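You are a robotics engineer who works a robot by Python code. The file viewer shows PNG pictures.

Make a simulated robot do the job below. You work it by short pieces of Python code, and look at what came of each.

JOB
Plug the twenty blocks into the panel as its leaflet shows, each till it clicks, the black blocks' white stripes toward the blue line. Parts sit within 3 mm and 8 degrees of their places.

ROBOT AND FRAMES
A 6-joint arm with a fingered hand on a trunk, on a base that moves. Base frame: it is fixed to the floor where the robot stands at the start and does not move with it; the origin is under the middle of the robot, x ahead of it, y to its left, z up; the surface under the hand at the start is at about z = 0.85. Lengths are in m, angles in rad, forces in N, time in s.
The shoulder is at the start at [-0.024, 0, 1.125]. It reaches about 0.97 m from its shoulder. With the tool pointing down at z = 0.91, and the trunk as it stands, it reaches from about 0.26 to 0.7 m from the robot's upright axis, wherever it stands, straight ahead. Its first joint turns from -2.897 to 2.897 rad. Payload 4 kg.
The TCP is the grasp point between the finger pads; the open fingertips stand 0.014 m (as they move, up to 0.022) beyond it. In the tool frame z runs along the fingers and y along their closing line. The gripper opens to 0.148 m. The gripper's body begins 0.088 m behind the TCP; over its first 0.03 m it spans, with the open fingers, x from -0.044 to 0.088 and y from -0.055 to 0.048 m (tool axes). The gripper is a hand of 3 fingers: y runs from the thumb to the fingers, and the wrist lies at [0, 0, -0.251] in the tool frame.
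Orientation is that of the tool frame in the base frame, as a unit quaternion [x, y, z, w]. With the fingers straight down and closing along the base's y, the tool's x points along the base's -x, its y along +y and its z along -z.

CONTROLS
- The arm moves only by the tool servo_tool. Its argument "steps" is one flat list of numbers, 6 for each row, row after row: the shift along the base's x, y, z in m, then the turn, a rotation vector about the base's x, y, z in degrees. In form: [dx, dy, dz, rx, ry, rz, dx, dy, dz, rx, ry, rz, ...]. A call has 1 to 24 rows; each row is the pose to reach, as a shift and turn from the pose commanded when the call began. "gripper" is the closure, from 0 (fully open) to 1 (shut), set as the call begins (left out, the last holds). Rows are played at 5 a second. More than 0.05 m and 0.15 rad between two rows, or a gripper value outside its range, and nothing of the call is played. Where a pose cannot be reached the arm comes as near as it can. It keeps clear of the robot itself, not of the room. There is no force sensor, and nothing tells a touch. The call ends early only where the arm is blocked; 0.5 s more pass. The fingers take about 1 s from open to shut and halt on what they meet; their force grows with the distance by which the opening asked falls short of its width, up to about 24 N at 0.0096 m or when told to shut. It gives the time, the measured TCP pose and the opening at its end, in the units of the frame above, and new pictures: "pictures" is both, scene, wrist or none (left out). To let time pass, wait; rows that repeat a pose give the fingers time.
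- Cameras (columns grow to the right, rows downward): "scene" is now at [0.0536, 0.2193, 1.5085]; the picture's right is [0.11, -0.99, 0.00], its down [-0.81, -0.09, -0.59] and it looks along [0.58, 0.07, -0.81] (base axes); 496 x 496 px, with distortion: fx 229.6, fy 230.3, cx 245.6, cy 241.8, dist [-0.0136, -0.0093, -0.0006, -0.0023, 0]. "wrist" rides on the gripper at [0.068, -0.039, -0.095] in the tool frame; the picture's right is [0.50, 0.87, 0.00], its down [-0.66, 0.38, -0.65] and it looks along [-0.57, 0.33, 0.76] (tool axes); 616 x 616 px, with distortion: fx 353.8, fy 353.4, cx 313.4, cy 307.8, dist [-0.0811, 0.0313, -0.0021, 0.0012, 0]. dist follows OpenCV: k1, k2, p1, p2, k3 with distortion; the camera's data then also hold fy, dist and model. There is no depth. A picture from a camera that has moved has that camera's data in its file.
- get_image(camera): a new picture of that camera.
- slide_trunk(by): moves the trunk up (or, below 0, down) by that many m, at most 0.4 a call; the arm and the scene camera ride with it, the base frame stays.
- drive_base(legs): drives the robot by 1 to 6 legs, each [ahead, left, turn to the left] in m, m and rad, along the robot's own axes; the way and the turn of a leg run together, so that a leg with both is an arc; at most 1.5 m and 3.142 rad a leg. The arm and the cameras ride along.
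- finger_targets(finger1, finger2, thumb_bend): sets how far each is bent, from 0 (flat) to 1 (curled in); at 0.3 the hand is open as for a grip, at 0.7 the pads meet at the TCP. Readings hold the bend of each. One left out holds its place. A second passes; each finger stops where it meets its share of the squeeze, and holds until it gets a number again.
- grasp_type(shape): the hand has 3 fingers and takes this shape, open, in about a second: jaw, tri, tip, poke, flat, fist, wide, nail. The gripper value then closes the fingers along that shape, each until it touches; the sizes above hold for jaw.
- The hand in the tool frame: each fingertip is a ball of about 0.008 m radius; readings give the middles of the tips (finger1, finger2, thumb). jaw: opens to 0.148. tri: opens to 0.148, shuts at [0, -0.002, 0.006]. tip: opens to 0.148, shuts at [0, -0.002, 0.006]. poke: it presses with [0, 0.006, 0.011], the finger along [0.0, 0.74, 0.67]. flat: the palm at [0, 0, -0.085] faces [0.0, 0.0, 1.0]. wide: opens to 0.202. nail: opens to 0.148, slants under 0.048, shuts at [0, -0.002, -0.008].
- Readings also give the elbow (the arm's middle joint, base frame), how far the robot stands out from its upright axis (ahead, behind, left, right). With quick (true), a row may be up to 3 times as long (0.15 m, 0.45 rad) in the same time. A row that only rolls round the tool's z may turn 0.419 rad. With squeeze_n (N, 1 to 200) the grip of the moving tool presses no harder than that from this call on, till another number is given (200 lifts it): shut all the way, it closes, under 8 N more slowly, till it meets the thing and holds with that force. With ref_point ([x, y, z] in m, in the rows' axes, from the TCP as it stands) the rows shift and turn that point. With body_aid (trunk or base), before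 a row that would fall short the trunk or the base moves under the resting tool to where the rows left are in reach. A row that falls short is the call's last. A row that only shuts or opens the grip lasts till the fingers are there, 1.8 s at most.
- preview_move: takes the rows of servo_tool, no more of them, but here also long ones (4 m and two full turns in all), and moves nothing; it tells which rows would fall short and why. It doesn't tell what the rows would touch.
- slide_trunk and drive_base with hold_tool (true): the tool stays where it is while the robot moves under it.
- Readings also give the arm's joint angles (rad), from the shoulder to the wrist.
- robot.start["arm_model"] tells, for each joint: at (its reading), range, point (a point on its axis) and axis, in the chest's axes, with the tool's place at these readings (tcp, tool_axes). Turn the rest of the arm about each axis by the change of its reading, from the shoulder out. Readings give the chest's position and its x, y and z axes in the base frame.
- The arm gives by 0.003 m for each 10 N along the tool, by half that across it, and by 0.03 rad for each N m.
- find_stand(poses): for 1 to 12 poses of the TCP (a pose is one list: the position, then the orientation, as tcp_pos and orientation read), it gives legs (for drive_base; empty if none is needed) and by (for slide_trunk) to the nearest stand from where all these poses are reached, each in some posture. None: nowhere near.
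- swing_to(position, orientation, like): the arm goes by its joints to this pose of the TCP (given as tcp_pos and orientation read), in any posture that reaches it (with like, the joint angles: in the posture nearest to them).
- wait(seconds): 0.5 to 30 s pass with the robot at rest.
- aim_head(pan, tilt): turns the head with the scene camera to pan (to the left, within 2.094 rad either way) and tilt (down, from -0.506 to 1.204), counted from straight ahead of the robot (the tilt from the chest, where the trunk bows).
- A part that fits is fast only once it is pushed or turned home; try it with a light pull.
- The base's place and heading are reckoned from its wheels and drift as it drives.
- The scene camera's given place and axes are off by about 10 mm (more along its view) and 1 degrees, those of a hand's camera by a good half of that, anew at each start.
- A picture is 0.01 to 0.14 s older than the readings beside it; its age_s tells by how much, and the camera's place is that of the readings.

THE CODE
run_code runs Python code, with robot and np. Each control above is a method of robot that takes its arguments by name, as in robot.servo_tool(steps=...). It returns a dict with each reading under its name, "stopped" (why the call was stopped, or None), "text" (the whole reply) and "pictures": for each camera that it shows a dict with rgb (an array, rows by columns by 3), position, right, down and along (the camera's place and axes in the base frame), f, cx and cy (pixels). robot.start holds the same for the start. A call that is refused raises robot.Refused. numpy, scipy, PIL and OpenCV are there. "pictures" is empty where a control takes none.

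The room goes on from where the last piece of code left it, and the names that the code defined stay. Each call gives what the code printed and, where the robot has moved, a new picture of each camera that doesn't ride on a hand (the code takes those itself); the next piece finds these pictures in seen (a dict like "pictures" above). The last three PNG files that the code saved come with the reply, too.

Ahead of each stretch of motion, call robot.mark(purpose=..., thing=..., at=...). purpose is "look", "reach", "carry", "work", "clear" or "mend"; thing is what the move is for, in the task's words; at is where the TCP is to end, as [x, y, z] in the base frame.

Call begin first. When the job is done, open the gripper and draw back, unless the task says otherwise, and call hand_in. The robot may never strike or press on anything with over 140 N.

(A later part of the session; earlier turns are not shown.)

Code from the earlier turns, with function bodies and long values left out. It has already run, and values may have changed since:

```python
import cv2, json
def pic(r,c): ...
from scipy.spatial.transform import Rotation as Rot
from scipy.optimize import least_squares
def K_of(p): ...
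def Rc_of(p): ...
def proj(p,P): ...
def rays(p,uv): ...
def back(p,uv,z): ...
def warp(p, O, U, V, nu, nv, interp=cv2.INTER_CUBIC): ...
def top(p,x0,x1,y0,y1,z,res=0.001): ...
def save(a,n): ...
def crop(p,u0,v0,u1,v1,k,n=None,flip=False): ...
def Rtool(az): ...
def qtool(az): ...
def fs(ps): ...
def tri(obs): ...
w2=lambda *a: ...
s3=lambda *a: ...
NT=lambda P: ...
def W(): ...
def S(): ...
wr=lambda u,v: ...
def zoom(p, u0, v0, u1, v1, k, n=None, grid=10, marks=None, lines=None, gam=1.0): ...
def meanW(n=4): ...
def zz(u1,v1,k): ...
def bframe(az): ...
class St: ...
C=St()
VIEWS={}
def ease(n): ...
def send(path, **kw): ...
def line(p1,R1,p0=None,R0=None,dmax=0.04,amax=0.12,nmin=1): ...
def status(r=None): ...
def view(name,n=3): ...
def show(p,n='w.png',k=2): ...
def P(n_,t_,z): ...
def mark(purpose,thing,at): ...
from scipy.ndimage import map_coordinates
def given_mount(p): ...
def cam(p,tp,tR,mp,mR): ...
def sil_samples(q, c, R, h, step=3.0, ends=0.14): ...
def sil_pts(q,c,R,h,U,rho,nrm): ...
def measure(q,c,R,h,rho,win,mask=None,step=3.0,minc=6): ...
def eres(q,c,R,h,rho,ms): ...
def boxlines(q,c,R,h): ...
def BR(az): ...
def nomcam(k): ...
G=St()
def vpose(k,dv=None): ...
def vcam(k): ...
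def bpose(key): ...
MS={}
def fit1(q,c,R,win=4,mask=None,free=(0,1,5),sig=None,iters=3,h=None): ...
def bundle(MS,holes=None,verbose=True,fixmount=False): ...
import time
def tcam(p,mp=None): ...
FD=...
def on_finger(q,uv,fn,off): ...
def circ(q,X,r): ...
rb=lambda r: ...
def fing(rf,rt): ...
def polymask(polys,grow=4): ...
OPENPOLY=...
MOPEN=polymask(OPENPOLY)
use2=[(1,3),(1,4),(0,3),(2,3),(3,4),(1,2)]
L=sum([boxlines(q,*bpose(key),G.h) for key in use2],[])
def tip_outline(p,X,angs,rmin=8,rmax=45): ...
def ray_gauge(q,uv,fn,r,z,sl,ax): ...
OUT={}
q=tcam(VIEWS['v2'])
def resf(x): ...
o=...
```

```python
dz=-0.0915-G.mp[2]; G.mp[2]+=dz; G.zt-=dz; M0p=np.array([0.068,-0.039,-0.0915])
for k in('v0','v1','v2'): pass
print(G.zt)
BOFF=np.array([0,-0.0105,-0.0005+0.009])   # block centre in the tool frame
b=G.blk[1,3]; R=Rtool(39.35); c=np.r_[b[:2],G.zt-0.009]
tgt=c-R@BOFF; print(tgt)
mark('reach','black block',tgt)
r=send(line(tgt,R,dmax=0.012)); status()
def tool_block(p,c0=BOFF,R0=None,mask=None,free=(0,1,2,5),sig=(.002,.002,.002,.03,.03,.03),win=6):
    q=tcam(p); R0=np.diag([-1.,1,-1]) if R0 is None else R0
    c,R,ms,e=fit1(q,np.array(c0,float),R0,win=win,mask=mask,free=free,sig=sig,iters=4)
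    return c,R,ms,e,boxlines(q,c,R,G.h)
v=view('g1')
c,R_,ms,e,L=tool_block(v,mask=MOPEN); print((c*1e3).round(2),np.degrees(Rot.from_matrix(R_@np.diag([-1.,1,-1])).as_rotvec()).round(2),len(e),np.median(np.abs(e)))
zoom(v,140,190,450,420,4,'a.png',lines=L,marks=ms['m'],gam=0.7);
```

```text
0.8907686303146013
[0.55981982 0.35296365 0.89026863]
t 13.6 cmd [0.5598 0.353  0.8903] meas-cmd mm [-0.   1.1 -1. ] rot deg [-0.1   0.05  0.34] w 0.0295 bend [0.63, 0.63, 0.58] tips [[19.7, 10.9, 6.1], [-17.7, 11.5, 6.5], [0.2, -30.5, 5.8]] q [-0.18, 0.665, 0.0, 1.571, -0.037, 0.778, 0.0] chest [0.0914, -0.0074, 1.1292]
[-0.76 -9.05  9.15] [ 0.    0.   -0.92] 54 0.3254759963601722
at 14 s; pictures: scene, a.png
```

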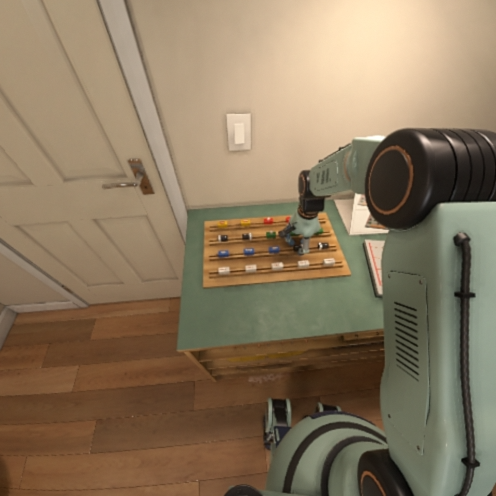

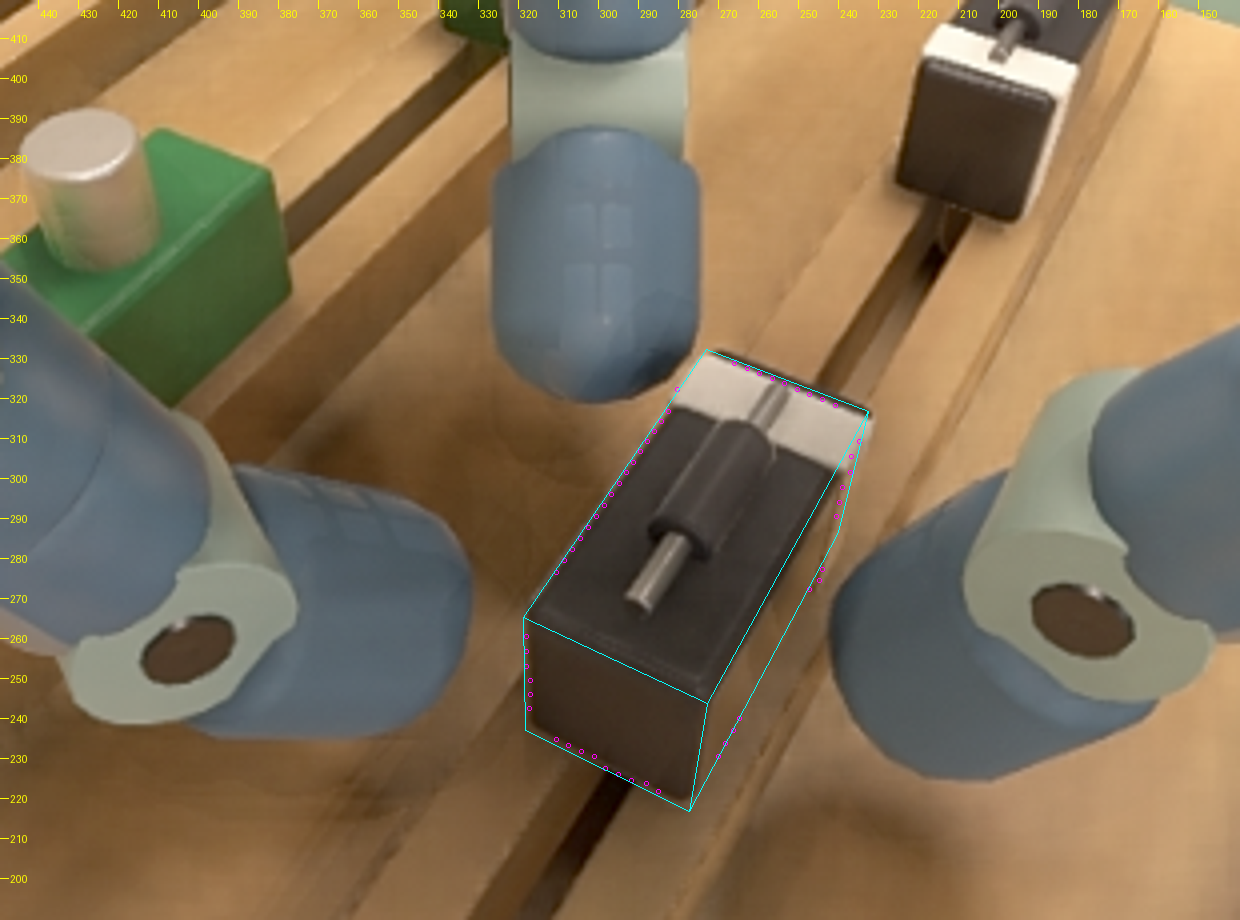

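```python
def measure(q,c,R,h,rho,win,mask=None,step=3.0,minc=6):
    U,axs,ids=sil_samples(q,c,R,h,step); X=c+(U*h)@R.T
    uv=proj(q,X); t=proj(q,X+R.T[axs]*5e-4)-uv; t/=np.linalg.norm(t,axis=1)[:,None]
    nrm=np.c_[-t[:,1],t[:,0]]; nrm*=np.sign(((uv-proj(q,c))*nrm).sum(1))[:,None]
    uv=sil_pts(q,c,R,h,U,rho,nrm)
    s=np.arange(-win-1,win+1.01,0.25); img=q.get('imf')
    if img is None: img=q['imf']=cv2.GaussianBlur(q['rgb'].astype(np.float32),(0,0),0.6)
    prof=0
    for a in(-1.5,-0.5,0.5,1.5):
        g=uv[:,None,:]+nrm[:,None,:]*s[None,:,None]+t[:,None,:]*a
        prof=prof+cv2.remap(img,g[...,0].astype(np.float32),g[...,1].astype(np.float32),cv2.INTER_CUBIC)/4
    dif=prof[:,4:]-prof[:,:-4]; gr=np.linalg.norm(dif,axis=2); sc=s[2:-2]
    st=G.__dict__.get('stripe',0)
    bad=np.zeros(len(U),bool)
    if st:   # black block: dark inside, so only edges that brighten outward count; leave the stripe itself out
        gr=np.maximum(dif.sum(2),0)/np.sqrt(3); xs=U[:,0]*h[0]*st
        bad=(axs==0)&(xs>0.0075)
        bad|=(axs==2)&(xs>0)
    j=np.argmax(gr*np.exp(-0.5*(sc/(win*0.9))**2),axis=1); k=np.arange(len(j))
    for _ in range(4):
        j=np.clip(j,1,len(sc)-2); j=j+np.where(gr[k,j+1]>gr[k,j],1,np.where(gr[k,j-1]>gr[k,j],-1,0))
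    ok=(j>0)&(j<len(sc)-1)&~bad; j=np.clip(j,1,len(sc)-2)
    a,b,cc=gr[k,j-1],gr[k,j],gr[k,j+1]; off=sc[j]+0.25*np.clip(0.5*(a-cc)/np.minimum(a-2*b+cc,-1e-6),-1,1)
    m=uv+nrm*off[:,None]; ok&=(b>minc)&(uv.min(1)>6)&(uv.max(1)<609)
    if mask is not None:
        ii=np.clip(uv.round().astype(int),0,615); ok&=~mask[ii[:,1],ii[:,0]]
    return dict(U=U[ok],nrm=nrm[ok],m=m[ok],ids=ids[ok],g=b[ok])
STR={(1,3):1,(1,4):-1,(2,0):-1,(2,1):1}   # stripe toward +x (right) or not
q=vcam('g1'); L=[]
for key in [(1,3),(1,4),(2,3),(2,4)]:
    G.stripe=STR.get(key,0)
    c,R,ms,e=fit1(q,*bpose(key),win=5,mask=MOPEN,free=(0,1,2),sig=[.002,.002,.002,.1,.1,.02],iters=4); MS['g1',key]=ms; L+=boxlines(q,c,R,G.h)
    print(key,(C.R.T@(c-bpose(key)[0])*1e3).round(1),len(e),np.median(np.abs(e)).round(2))
def remeasure(win=1.5):
    for (k,key) in list(MS):
        G.stripe=STR.get(key,0); MS[k,key]=measure(vcam(k),*bpose(key),G.h-G.rho,G.rho,win,MOPEN if k not in('v0','v1') else None)
    G.stripe=0
del MS['v2',(2,3)]
o=bundle(MS); remeasure(2); o=bundle(MS)
tp,tR=vpose('g1'); print('block in tool',(tR.T@(bpose((1,3))[0]-tp)*1e3).round(2))
q=vcam('g1'); L=sum([boxlines(q,*bpose(key),G.h) for key in [(1,3),(1,4),(2,3),(2,4)]],[])
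zoom(VIEWS['g1'],150,190,500,480,4,'a.png',lines=L,marks=np.vstack([MS['g1',key]['m'] for key in [(1,3),(1,4),(2,3),(2,4)]]),gam=0.7);
```

```text
(1, 3) [ 0.   0.8 -1.1] 42 0.16
(1, 4) [ 0.5  0.1 -1.6] 27 0.08
(2, 3) [-0.2  1.1 -1.2] 31 0.13
(2, 4) [-0.   0.2 -1.6] 9 0.08
cost 99.93453383058501 1086 mount [ 68.4 -34.6 -91.5] sd [1. 1. 4.] rot [-0.03 -0.04 -0.34] dims [33.64 15.72 17.42] rho 1.0 zt 0.8921 sd 0.0041
g1 [-0.2 -0.3 -0.5] [-0.03  0.1   0.18]
v0 [-0.1 -0.2 -0.4] [ 0.02  0.11 -0.06]
v1 [0.1 0.4 0.3] [ 0.03 -0.13 -0.16]
v2 [0.2 0.1 0.5] [-0.04  0.03  0.07]
cost 88.11988026166755 1037 mount [ 68.2 -34.5 -91.5] sd [1. 1. 4.] rot [-0.01 -0.01 -0.33] dims [33.7  15.75 17.4 ] rho 1.03 zt 0.892 sd 0.0041
g1 [-0.2 -0.4 -0.5] [-0.04  0.11  0.18]
v0 [-0.1 -0.2 -0.4] [ 0.03  0.11 -0.07]
v1 [0.1 0.4 0.4] [ 0.02 -0.13 -0.15]
v2 [0.2 0.1 0.5] [-0.03  0.02  0.07]
block in tool [ -0.35 -10.31   6.41]
at 14 s; pictures: a.png
```

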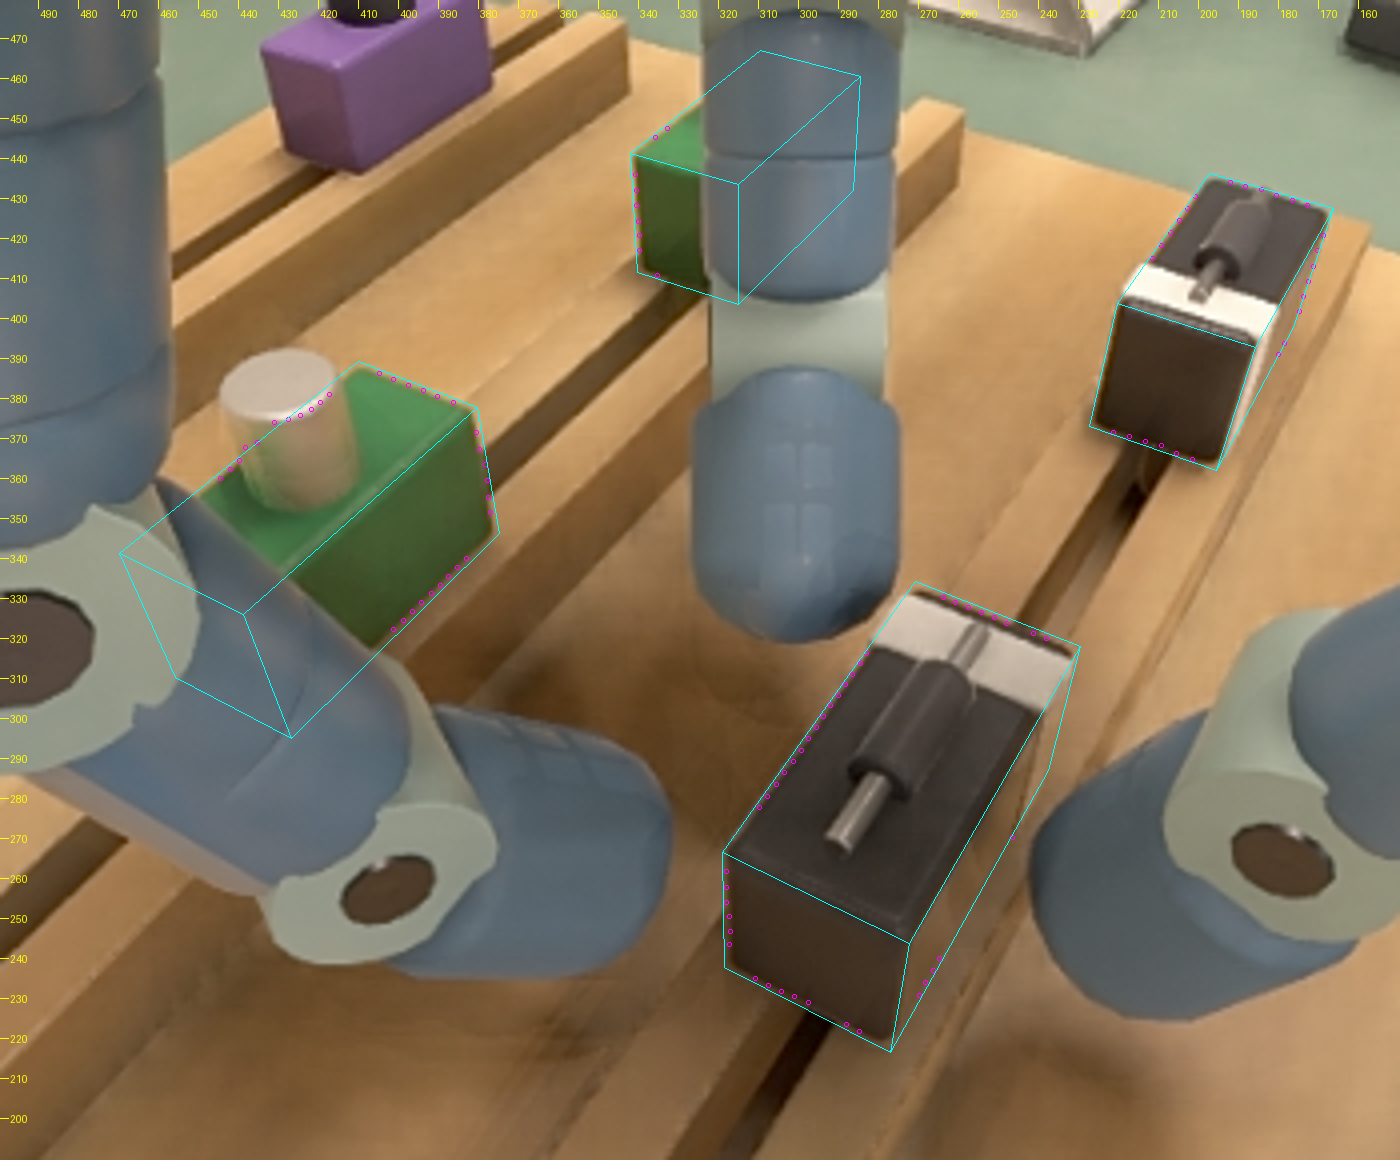

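```python
r=send([(C.p+[0,0,0.0015],C.R)]); status()
r=fing(12,21); status()
v=view('c1'); G.stripe=1
def inhand(v,**kw):
    c,R_,ms,e,L=tool_block(v,**kw); print('in hand',(c*1e3).round(2),np.degrees(Rot.from_matrix(R_@np.diag([-1.,1,-1])).as_rotvec()).round(2),len(e),np.median(np.abs(e)).round(2)); return c,R_,ms,L
c,R_,ms,L=inhand(v,mask=MOPEN)
zoom(v,140,190,450,420,4,'a.png',lines=L,marks=ms['m'],gam=0.7); show(v)
```

```text
t 14.1 cmd [0.5598 0.353  0.8918] meas-cmd mm [-0.1  1.3  1. ] rot deg [-0.1   0.05  0.34] w 0.0295 bend [0.63, 0.63, 0.58] tips [[19.7, 10.9, 6.1], [-17.7, 11.5, 6.5], [0.2, -30.5, 5.8]] q [-0.182, 0.661, 0.0, 1.571, -0.038, 0.78, 0.002] chest [0.0913, -0.0075, 1.1292]
t 15.4 cmd [0.5598 0.353  0.8918] meas-cmd mm [-1.   0.8  0.2] rot deg [-0.21  0.1   0.34] w 0.0153 bend [0.67, 0.67, 0.64] tips [[10.6, 7.5, 6.1], [-10.3, 7.3, 6.2], [0.0, -21.6, 6.8]] q [-0.182, 0.661, 0.0, 1.571, -0.038, 0.782, 0.002] chest [0.091, -0.0077, 1.1292]
in hand [ -1.75 -11.32   7.55] [ 0.    0.   -6.55] 24 0.36
at 15 s; pictures: scene, a.png, w.png
```

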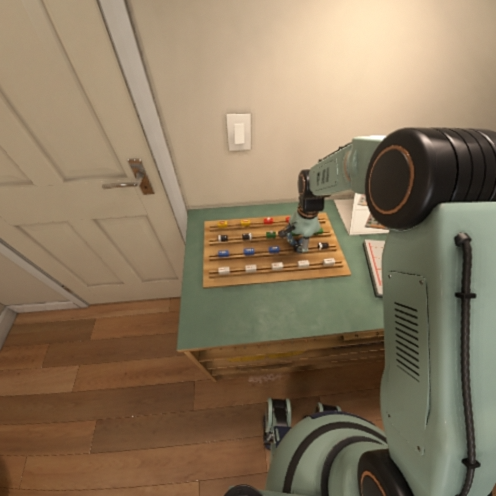

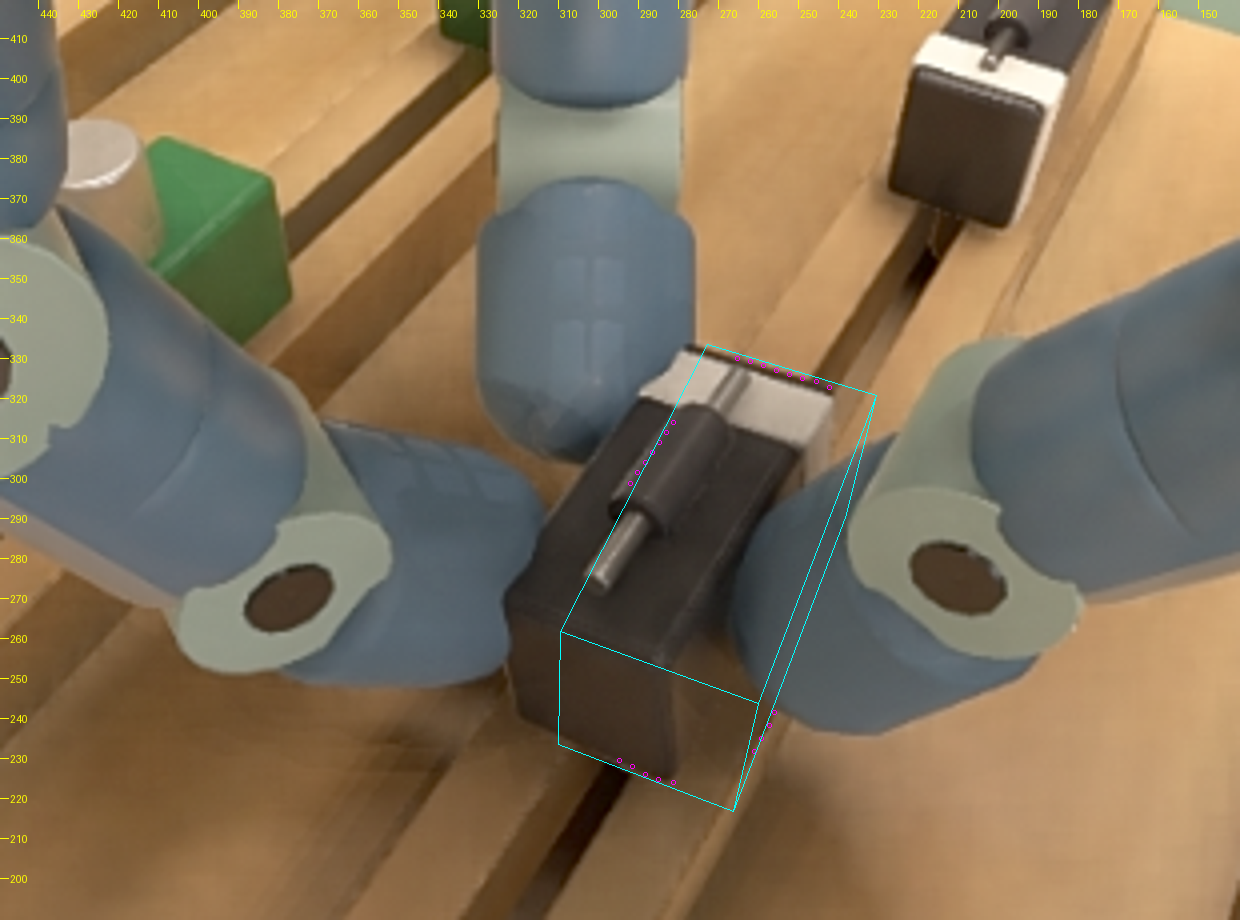

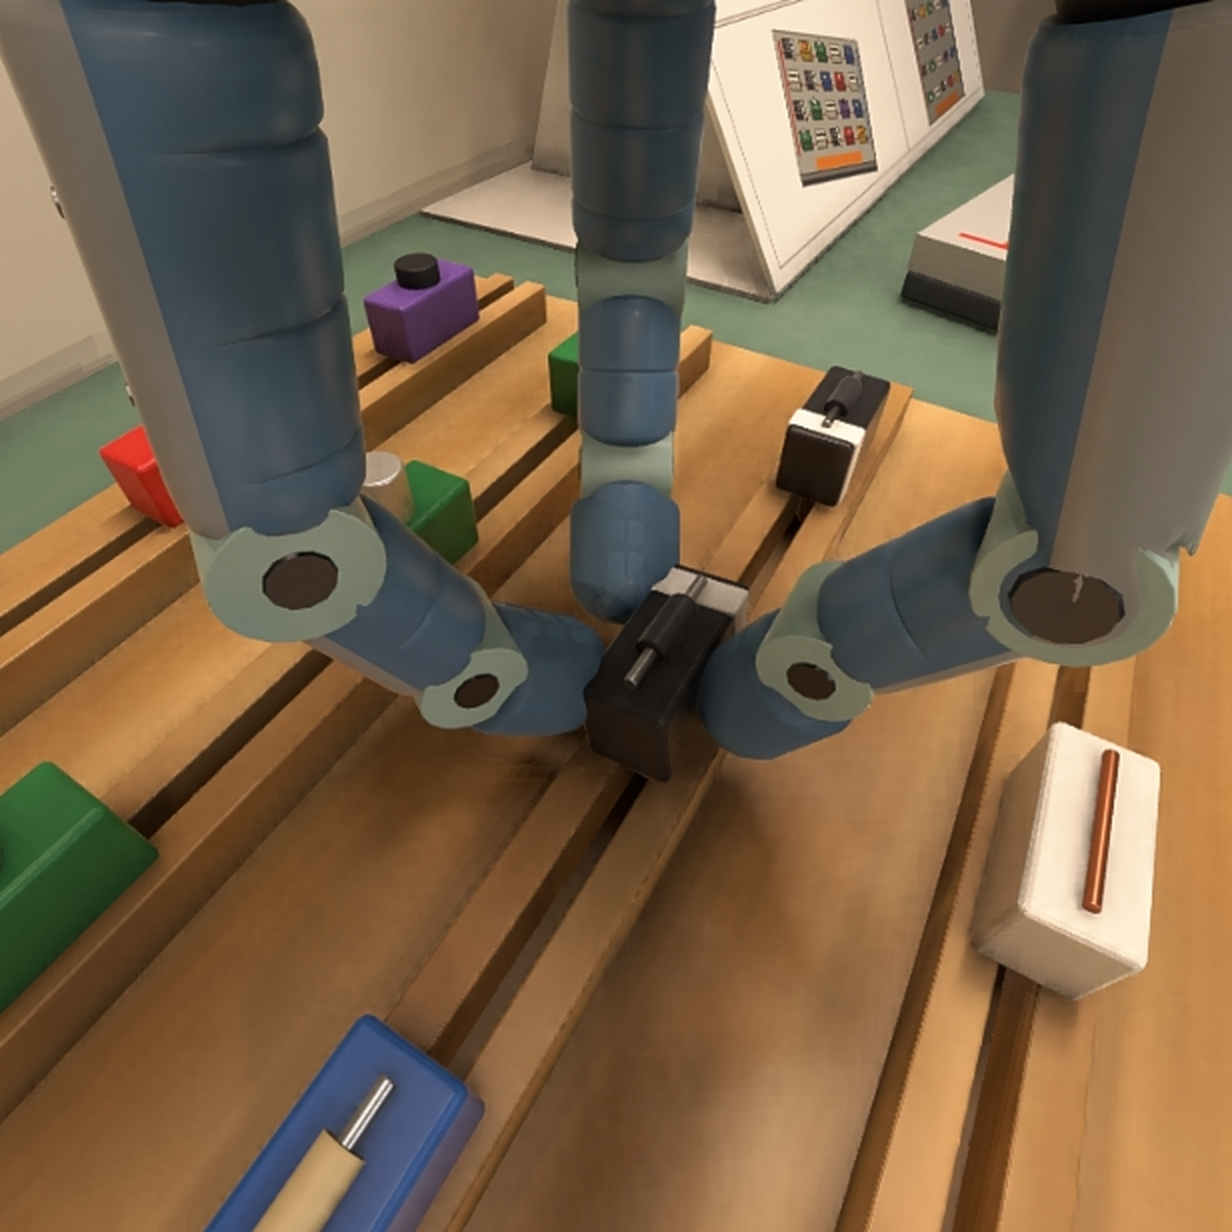

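```python
def curve(p1,R1,up=0.03,down=0.0,ztop=None,turn=None,dmax=0.04,amax=0.14):
    # straight up by 'up', a rounded crossing at ztop, straight down by 'down'; turn = roll about the vertical in deg (else shortest)
    p0=C.p.copy(); p1=np.array(p1,float); Z=np.array([0,0,1.])
    a=p0+up*Z; d=p1+down*Z; zt=max(a[2],d[2]) if ztop is None else ztop
    s=np.linspace(0,1,400)[:,None]
    H=np.linalg.norm((p1-p0)[:2])
    ctrl=[a,np.r_[a[:2],zt],np.r_[a[:2]*0.8+d[:2]*0.2,zt],np.r_[a[:2]*0.2+d[:2]*0.8,zt],np.r_[d[:2],zt],d]
    from math import comb
    B=sum(comb(5,i)*(1-s)**(5-i)*s**i*ctrl[i] for i in range(6))
    pts=np.vstack([p0+(a-p0)*np.linspace(0,1,30,endpoint=False)[:,None],B,d+(p1-d)*np.linspace(0,1,30)[1:,None]])
    hp=np.clip(np.linalg.norm((pts-p0)[:,:2],axis=1)/max(H,1e-6),0,1)
    rv=Rot.from_matrix(R1@C.R.T).as_rotvec()
    if turn is not None:
        Rz=Rot.from_euler('z',turn,degrees=True).as_matrix(); rest=Rot.from_matrix(R1@(Rz@C.R).T).as_rotvec()
        Rf=lambda u:Rot.from_rotvec(u*rest).as_matrix()@Rot.from_euler('z',u*turn,degrees=True).as_matrix()@C.R; ang=abs(np.radians(turn))+np.linalg.norm(rest)
    else: Rf=lambda u:Rot.from_rotvec(u*rv).as_matrix()@C.R; ang=np.linalg.norm(rv)
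    dl=np.linalg.norm(np.diff(pts,axis=0),axis=1); L=np.r_[0,np.cumsum(dl)]
    vmax=np.minimum(dmax,0.009+0.55*np.minimum(L,L[-1]-L)[1:])
    cost=np.maximum(dl/vmax,np.abs(np.diff(hp))*ang/amax); T=np.r_[0,np.cumsum(cost)]; n=int(np.ceil(T[-1]))
    out=[]
    for t in np.linspace(0,T[-1],n+1)[1:]:
        out.append((np.array([np.interp(t,T,pts[:,i]) for i in range(3)]),Rf(np.interp(t,T,hp))))
    out[-1]=(p1,R1); return out
tgt=P(0.545,-0.357,0.95); path=curve(tgt,Rtool(29),up=0.03,down=0.0,ztop=0.965)
print(len(path),[np.r_[NT(p)[0],p[2]].round(3).tolist() for p,_ in path]); print(send(path,preview=True))
mark('carry','black block',tgt-[0,0,0.06])
r=send(path); status()
v=view('p1'); show(v); zoom(v,200,180,380,380,6,'a.png',gam=0.7);
```

```text
12 [[0.655, -0.092, 0.903], [0.655, -0.092, 0.921], [0.65, -0.105, 0.946], [0.636, -0.138, 0.957], [0.622, -0.171, 0.961], [0.608, -0.205, 0.963], [0.594, -0.239, 0.963], [0.58, -0.273, 0.963], [0.566, -0.307, 0.962], [0.555, -0.334, 0.96], [0.548, -0.35, 0.957], [0.545, -0.357, 0.95]]
every row is in reach
fingertips at the last pose, as now bent (base frame): [[0.648, 0.093, 0.944], [0.659, 0.074, 0.944], [0.629, 0.07, 0.943]]
t 18.3 cmd [0.6467 0.079  0.95  ] meas-cmd mm [0.5 3.1 0.5] rot deg [ 0.1  -0.06  0.07] w 0.0152 bend [0.68, 0.67, 0.62] tips [[10.2, 7.8, 4.5], [-10.5, 5.5, 5.7], [-0.3, -21.3, 5.2]] q [0.358, 0.511, 0.0, 1.669, 0.066, 0.838, -0.419] chest [0.0913, -0.0074, 1.1292]
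at 18 s; pictures: scene, w.png, a.png
```

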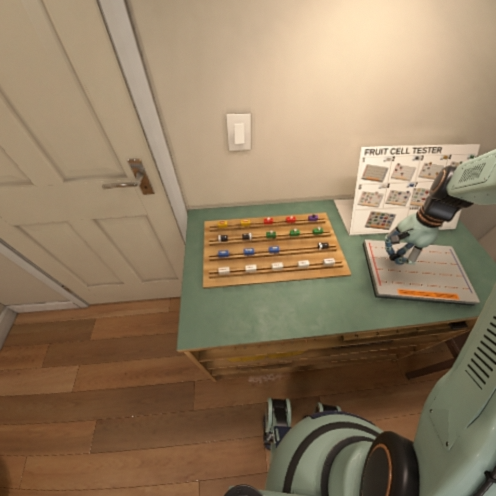

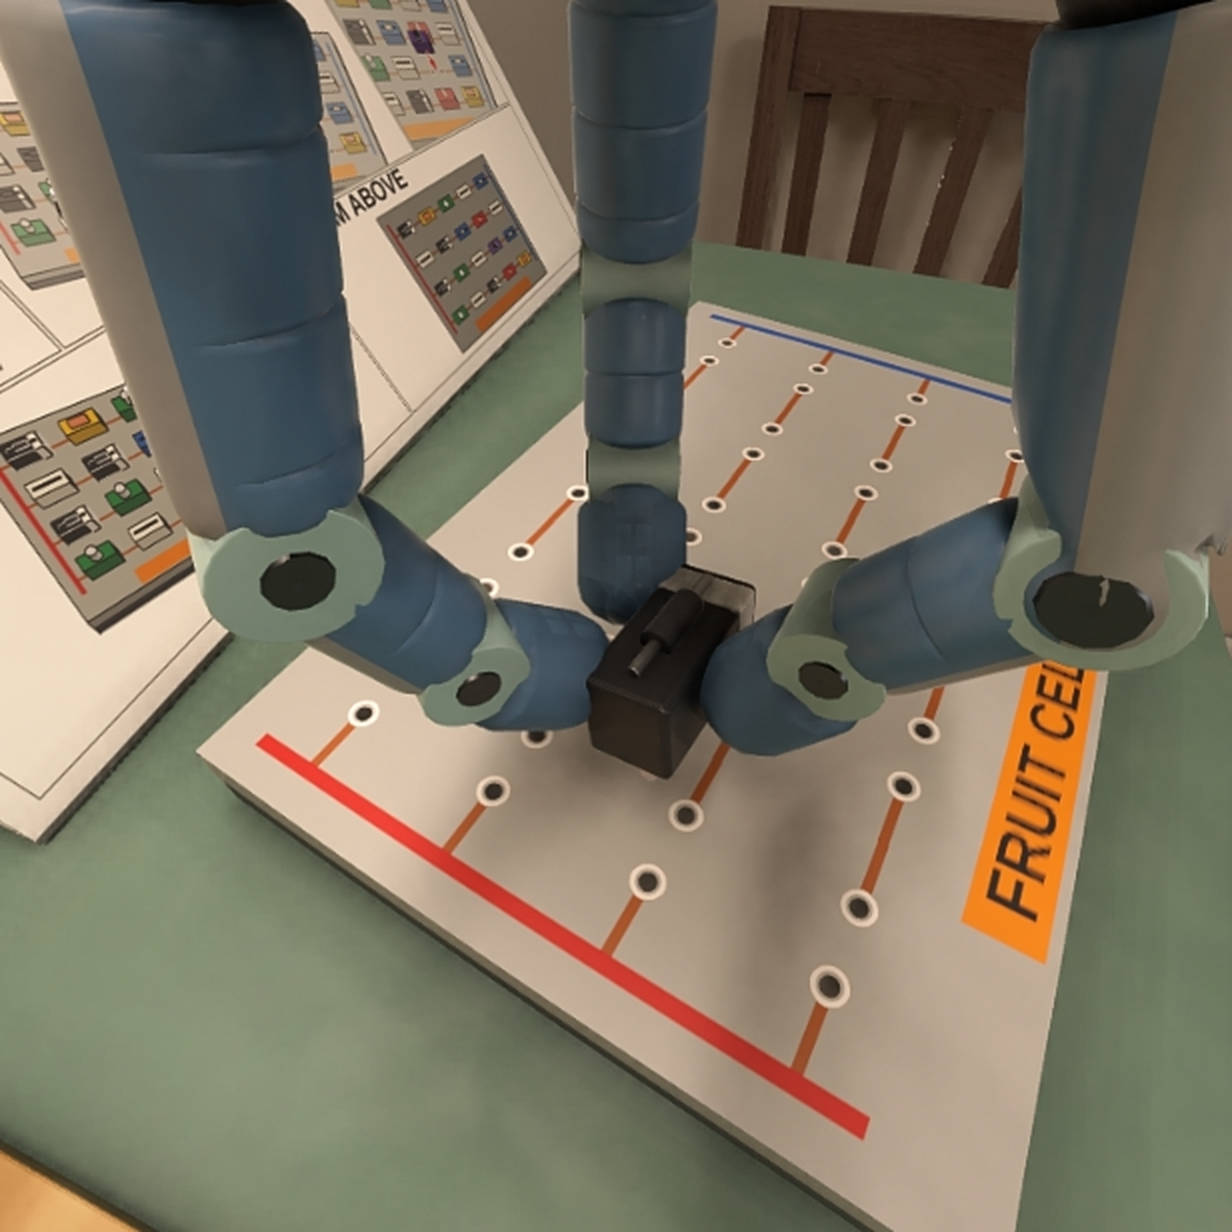

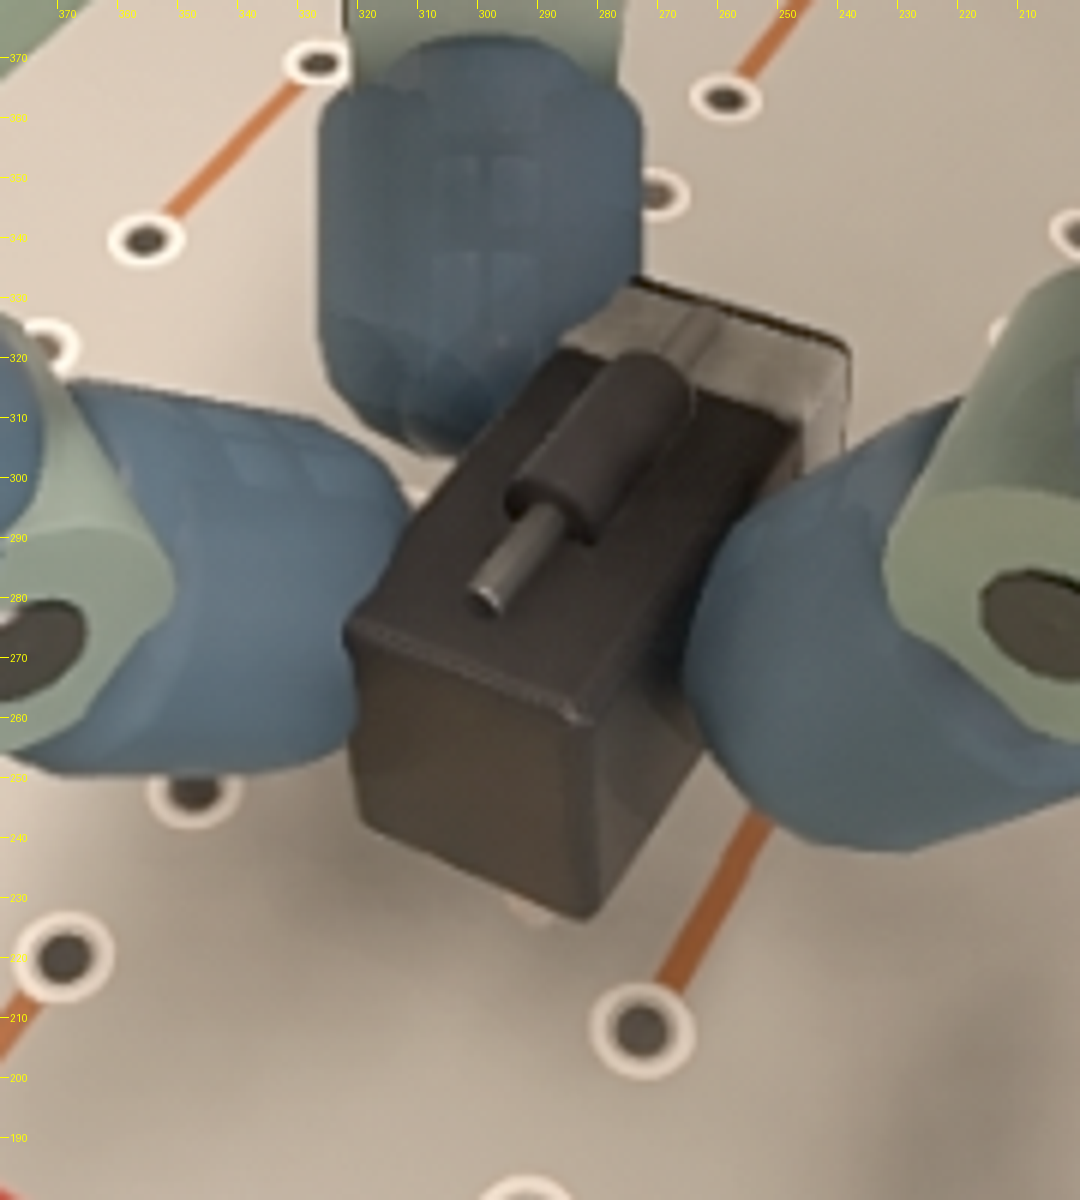

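```python
G.pan=np.array([0.72,0.0,0.872,28.5,0.056,0.046,0.020])  # centre x,y, top z, azimuth, column pitch, row pitch, pin spacing
def slot(row,col,pan=None):   # row 0 is the far one, col 0 at the red line
    p=G.pan if pan is None else pan; return p[:3]+BR(p[3])@np.array([(col-2)*p[4],(1.5-row)*p[5],0])
def holes3(pan=None):
    p=G.pan if pan is None else pan; B=BR(p[3])
    loc=np.array([[(c-2)*p[4]+s*p[6]/2,(1.5-r)*p[5],0] for r in range(4) for c in range(5) for s in(-1,1)])
    return p[:3]+loc@B.T
hid=lambda r,c,s:r*10+c*2+s
def hole_centre(q,X,rng=0.004,ax=None):
    # rectify round the expected hole and match a dark disc in a bright ring
    res=0.0002; n=int((0.0052+rng)/res); B=BR(G.pan[3])
    O=X-n*res*B[:,0]-n*res*B[:,1]
    uv=proj(q,[X+0.006*(a*B[:,0]+b*B[:,1]) for a in(-1,1) for b in(-1,1)])
    if uv.min()<0 or uv.max()>615: return None
    im=warp(q,O,res*B[:,0],res*B[:,1],2*n+1,2*n+1).astype(np.float32); g=im[...,0]*0.4+im[...,1]*0.4+im[...,2]*0.2
    m=int(0.0046/res); yy,xx=np.mgrid[-m:m+1,-m:m+1]*res; rr=np.hypot(xx,yy)
    T=np.where(rr<0.0023,-1.0,np.where(rr<0.0031,0.1,np.where(rr<0.0044,0.7,0.3))).astype(np.float32); T=cv2.GaussianBlur(T,(0,0),1.5)
    msk=(rr<0.0046).astype(np.float32)
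    sc=cv2.matchTemplate(g,T,cv2.TM_CCOEFF_NORMED,mask=msk); sc=np.nan_to_num(sc,nan=-1,posinf=-1,neginf=-1)
    j,i=np.unravel_index(np.argmax(sc),sc.shape)
    if not(0<i<sc.shape[1]-1 and 0<j<sc.shape[0]-1): return None
    pk=lambda a,b,c:0.5*(a-c)/(a-2*b+c)
    x=i+pk(*sc[j,i-1:i+2])+m; y=j+pk(*sc[j-1:j+2,i])+m
    return proj(q,O+x*res*B[:,0]+y*res*B[:,1])[0],sc[j,i]
def find_holes(q,rng=0.004,thr=0.9,skip=()):
    idx=[];uv=[];ss=[]
    for i,X in enumerate(holes3()):
        if (i//10,(i%10)//2) in skip: continue
        h=hole_centre(q,X,rng)
        if h is not None and h[1]>thr: idx.append(i); uv.append(h[0]); ss.append(h[1])
    return np.array(idx,int),np.array(uv),np.array(ss)
man={hid(3,0,0):(829,987),hid(3,0,1):(859,908),hid(3,1,0):(903,786),hid(3,1,1):(924,730),hid(2,0,0):(647,882),hid(2,0,1):(686,815),hid(1,0,0):(493,791),hid(0,0,0):(363,713),hid(0,4,1):(727,343),hid(2,4,1):(918,398),hid(1,4,1):(818,368)}
q=vcam('p1'); I=list(man); UV=np.array([wr(*man[i]) for i in I])
def rp(x): p=x.copy(); return np.r_[(proj(q,holes3(p)[I])-UV).ravel(),(p[2]-0.872)/0.0005]
o=least_squares(rp,G.pan,x_scale=[.001,.001,.001,.3,.001,.001,.001]); G.pan=o.x; print(G.pan.round(4),np.abs(o.fun).max())
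HO={}
for k in('p1','v2'):
    idx,uv,ss=find_holes(vcam(k),rng=0.003 if k=='p1' else 0.012,thr=0.8); print(k,idx,ss.round(2))
    if len(idx): print((proj(vcam(k),holes3()[idx])-uv).round(1).tolist()); HO[k]=(idx,uv)
zoom(VIEWS['p1'],330,430,440,550,9,'b.png',grid=0); 
zoom(VIEWS['p1'],80,50,500,480,3,'a.png',grid=50,marks=HO['p1'][1]);
```

```text
[ 7.10300e-01 -1.81000e-02  8.72000e-01  2.79291e+01  5.74000e-02
  4.64000e-02  2.02000e-02] 0.5222649588392585
p1 [ 0  3  4  8  9 10 15 16 17 18 19 20 21 25 26 27 28 29 30 31 32 33] [0.99 0.99 0.93 0.95 0.96 0.98 0.99 0.98 0.98 0.97 0.97 0.99 0.97 0.96
 0.98 0.98 0.98 0.97 0.98 0.98 0.99 0.99]
[[0.4, 0.0], [-0.4, 0.4], [-0.8, 0.3], [-0.6, 0.1], [-0.6, 0.0], [0.3, -0.2], [-0.4, 0.3], [-0.4, 0.2], [-0.5, 0.2], [-0.4, 0.1], [-0.4, 0.1], [0.2, -0.4], [-0.0, -0.1], [-0.4, 0.2], [-0.3, 0.2], [-0.2, 0.3], [-0.2, 0.1], [-0.2, 0.1], [-0.0, -0.6], [-0.2, -0.2], [-0.2, 0.1], [-0.2, 0.3]]
v2 [0 1 2 3] [0.96 0.96 0.94 0.94]
[[9.2, -3.1], [0.9, 4.4], [8.0, -2.2], [1.1, 4.0]]
at 18 s; pictures: b.png, a.png
```

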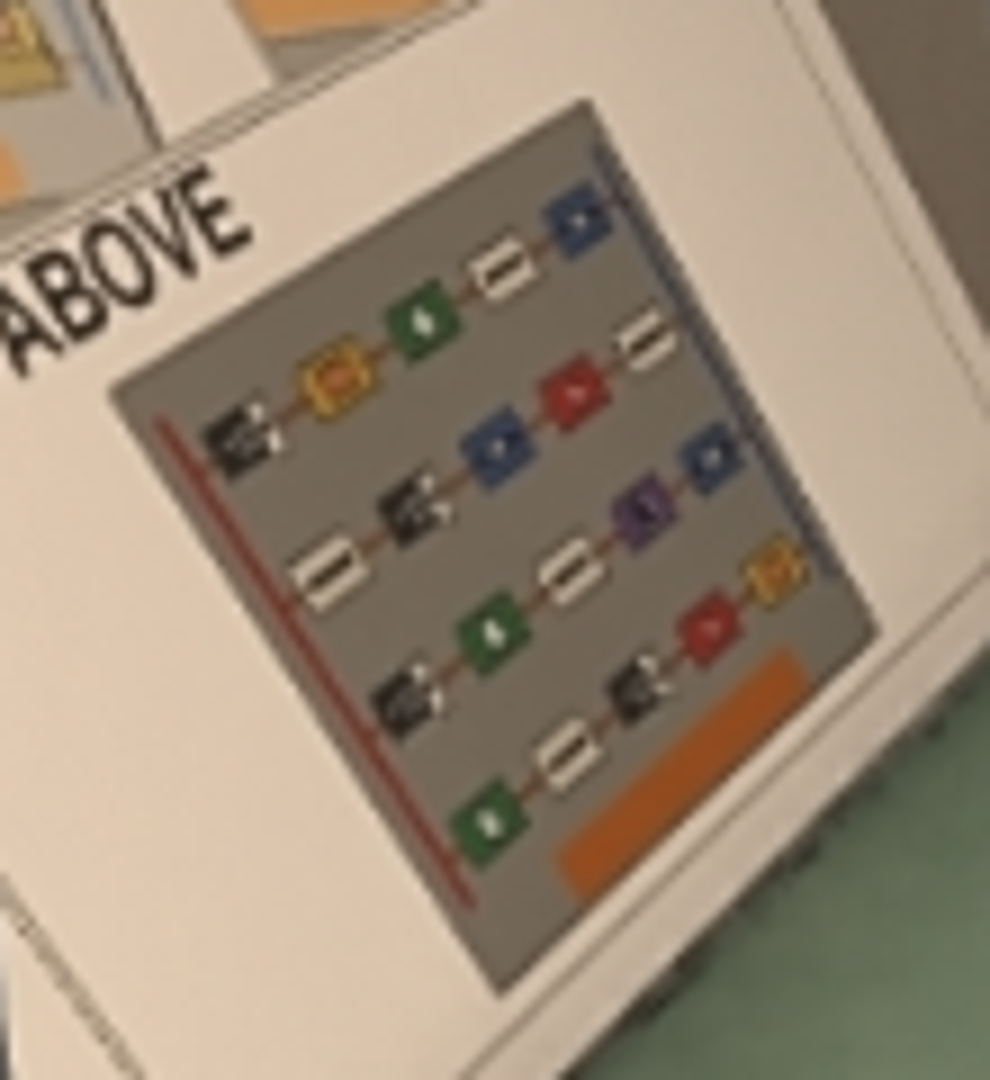

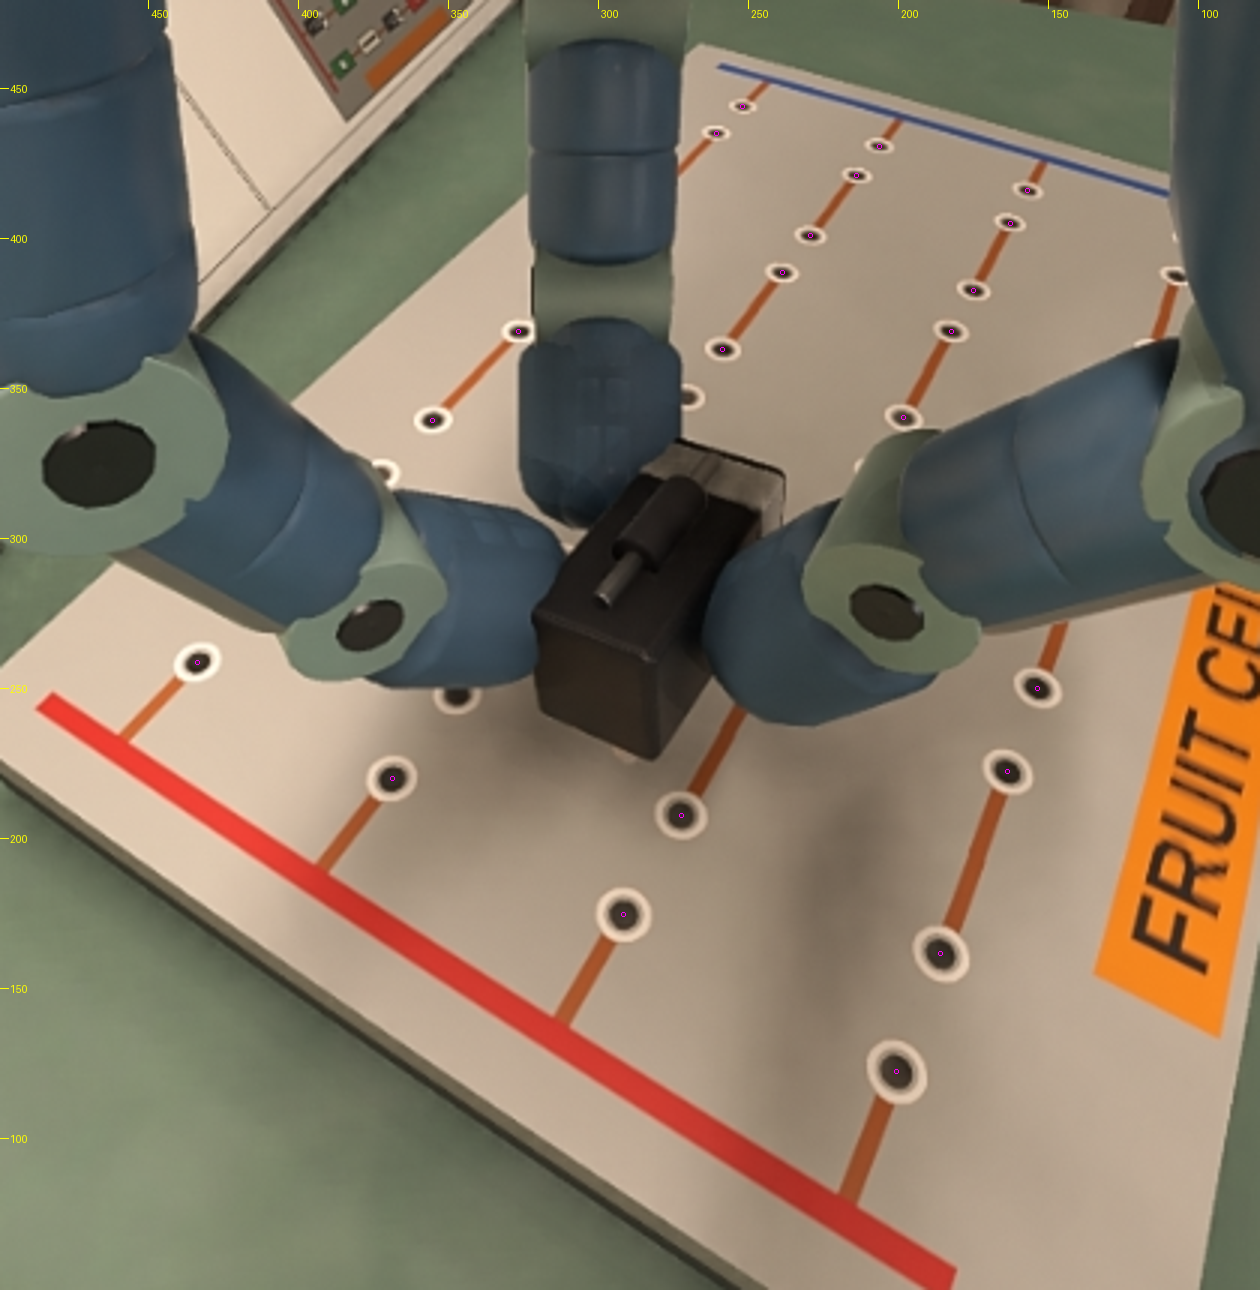

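```python
q=vcam('v2'); uv=[]
for u in[(981,342),(997,327),(1022,303)]:
    X=back(q,wr(*u),G.pan[2])[0]; uv.append(hole_centre(q,X,0.004)[0])
HO['v2']=(np.array([0,1,2]),np.array(uv))
o=bundle(MS,HO); print(G.pan.round(4))
for k in HO: print(k,np.abs(proj(vcam(k),holes3()[HO[k][0]])-HO[k][1]).max())
sd=np.sqrt(np.diag(np.linalg.inv(o.jac.T@o.jac))); print(sd[-7:].round(4))
```

```text
cost 91.1548561816639 1093 mount [ 68.3 -35.3 -91.5] sd [1.  0.8 4. ] rot [-0.02  0.03 -0.67] dims [33.67 15.73 17.38] rho 1.03 zt 0.8923 sd 0.0041
g1 [-0.1 -0.3 -0.4] [-0.07  0.1   0.2 ]
p1 [-0.3 -0.1 -0.3] [ 0.18  0.03 -0.02]
v0 [-0.1 -0.3 -0.4] [ 0.02  0.08 -0.05]
v1 [0.3 0.4 0.4] [ 0.   -0.16 -0.14]
v2 [0.3 0.2 0.7] [-0.09 -0.01  0.09]
[ 7.04100e-01 -1.07000e-02  8.79100e-01  2.82561e+01  5.44000e-02
  4.43000e-02  1.91000e-02]
p1 0.3364304822713393
v2 0.1174798552953007
[1.400e-03 1.700e-03 4.100e-03 2.626e-01 4.000e-04 3.000e-04 2.000e-04]
at 18 s; pictures: none, as the robot has not moved
```

```python
RB0=np.diag([-1.,1,-1])
# (start, end in unit box coordinates, inner edge?)
HE=[((-0.4,1,1),(0.4,1,1),0),((1,-0.8,1),(1,0.7,1),0),((1,-1,0.75),(1,-1,-0.1),0),((-1,1,-0.85),(-1,1,-0.35),0),
    ((-1,-0.8,-1),(-1,0.8,-1),0),((-0.9,-1,-1),(-0.15,-1,-1),0),
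    ((-1,-0.75,1),(-1,0.7,1),1),((-0.85,-1,1),(0.8,-1,1),1),((-1,-1,0.75),(-1,-1,-0.8),1)]
def hmeasure(q,c,R,win,stripe=0,inner=True):
    h=G.h-G.rho; U=[];T=[];E=[]
    for ie,(a,b,inn) in enumerate(HE):
        if inn and not inner: continue
        a=np.array(a,float);b=np.array(b,float); uv=proj(q,c+(np.array([a,b])*h)@R.T); n=max(3,int(np.linalg.norm(uv[1]-uv[0])/2.5))
        for s in np.linspace(0,1,n): U.append(a+s*(b-a)); T.append((b-a)/np.linalg.norm(b-a)); E.append(ie)
    U=np.array(U);T=np.array(T);E=np.array(E); inn=np.array([HE[i][2] for i in E])>0
    X=c+(U*h)@R.T; uv=proj(q,X); t=proj(q,X+T@R.T*5e-4)-uv; t/=np.linalg.norm(t,axis=1)[:,None]
    nrm=np.c_[-t[:,1],t[:,0]]; nrm*=np.sign(((uv-proj(q,c))*nrm).sum(1))[:,None]
    dg=np.where(np.abs(T)>0.5,0,U)/np.sqrt(2)
    ms=dict(U=U,nrm=nrm,inn=inn,dg=dg,E=E); uv=hpts(q,c,R,ms)
    s=np.arange(-win-1,win+1.01,0.25); img=q.get('imf')
    if img is None: img=q['imf']=cv2.GaussianBlur(q['rgb'].astype(np.float32),(0,0),0.6)
    prof=0
    for a in(-1.5,-0.5,0.5,1.5):
        g=uv[:,None,:]+nrm[:,None,:]*s[None,:,None]+t[:,None,:]*a
        prof=prof+cv2.remap(img,g[...,0].astype(np.float32),g[...,1].astype(np.float32),cv2.INTER_CUBIC)/4
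    dif=prof[:,4:]-prof[:,:-4]; gr=np.linalg.norm(dif,axis=2); sc=s[2:-2]; bad=np.zeros(len(U),bool)
    if stripe:
        gr=np.where(inn[:,None],gr,np.maximum(dif.sum(2),0)/np.sqrt(3)); xs=U[:,0]*h[0]*stripe
        bad=((np.abs(T[:,0])>0.5)&(xs>0.0075))|inn
    j=np.argmax(gr*np.exp(-0.5*(sc/(win*0.9))**2),axis=1); k=np.arange(len(j))
    for _ in range(4):
        j=np.clip(j,1,len(sc)-2); j=j+np.where(gr[k,j+1]>gr[k,j],1,np.where(gr[k,j-1]>gr[k,j],-1,0))
    ok=(j>0)&(j<len(sc)-1)&~bad; j=np.clip(j,1,len(sc)-2)
    a,b,cc=gr[k,j-1],gr[k,j],gr[k,j+1]; off=sc[j]+0.25*np.clip(0.5*(a-cc)/np.minimum(a-2*b+cc,-1e-6),-1,1)
    ms['m']=uv+nrm*off[:,None]; ok&=b>4; ms['w']=np.where(inn,0.35,1.0)*np.minimum(1,b/15)
    return {k_:v[ok] for k_,v in ms.items()}
def hpts(q,c,R,ms):
    h=G.h-G.rho; X=c+(ms['U']*h+ms['dg']*G.rho*ms['inn'][:,None])@R.T; d=(X-q['position'])@q['along']
    return proj(q,X)+ms['nrm']*(G.rho*q['f']/d*~ms['inn'])[:,None]
def hres(q,c,R,ms): return ((hpts(q,c,R,ms)-ms['m'])*ms['nrm']).sum(1)
def held(v,x0=(-0.0005,-0.0082,0.008,0,0,0),stripe=0,sig=(.0015,.0015,.001,.06,.06,.03),starts=True,quiet=False):
    q=tcam(v); x0=np.array(x0,float); sig=np.array(sig); ap=lambda x:(x[:3],Rot.from_rotvec(x[3:]).as_matrix()@RB0); best=None
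    S_=[np.zeros(6)]+([np.array([a,b,0,c,0,0]) for a in(-.001,.001) for b in(-.001,.001) for c in(-.04,.04)] if starts else [])
    for s0 in S_:
        x=x0+s0
        for win in(5,3,2):
            ms=hmeasure(q,*ap(x),win,stripe)
            x=least_squares(lambda x:np.r_[hres(q,*ap(x),ms)*ms['w']/0.5,(x-x0)/sig],x,loss='cauchy',f_scale=1.2,x_scale=sig,max_nfev=20).x
        ms=hmeasure(q,*ap(x),2,stripe); e=hres(q,*ap(x),ms); score=(ms['w']*np.exp(-0.5*(e/0.5)**2)).sum()-0.5*(((x-x0)/sig)**2).sum()
        if best is None or score>best[0]: best=(score,x,ms,e)
    sc,x,ms,e=best
    if not quiet: print('held',(x[:3]*1e3).round(2),np.degrees(x[3:]).round(1),'score',round(sc,1),'edge res',[round(float(np.median(e[ms['E']==i])),1) if (ms['E']==i).any() else None for i in range(9)])
    return x,ms
def hpose(x): return x[:3],Rot.from_rotvec(x[3:]).as_matrix()@RB0
def showheld(v,x,ms,n='a.png',extra=[],k=6):
    q=tcam(v); c,R=hpose(x); L=boxlines(q,c,R,G.h)+[proj(q,c+np.array([[s*0.0095,0,-G.h[2]],[s*0.0095,0,-G.h[2]-G.pin]])@R.T) for s in(-1,1)]
    return zoom(v,200,185,370,355,k,n,lines=L+list(extra),marks=ms['m'],gam=0.7)
G.pin=0.012
t=time.time()
xc,ms=held(VIEWS['c1'],stripe=1); showheld(VIEWS['c1'],xc,ms,'b.png')
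x,ms=held(VIEWS['p1'],stripe=1); showheld(VIEWS['p1'],x,ms,'a.png'); print(time.time()-t)
```

```text
held [-1.31 -7.65  7.94] [ 7.3 -0.6 -0.2] score 27.2 edge res [0.0, 0.0, -0.7, 0.2, 0.0, 0.6, None, None, None]
held [-1.51 -8.11  7.01] [8.4 2.6 1.9] score 40.6 edge res [0.0, 0.0, -0.1, 0.2, -0.0, 0.0, None, None, None]
2.224064826965332
at 18 s; pictures: b.png, a.png
```

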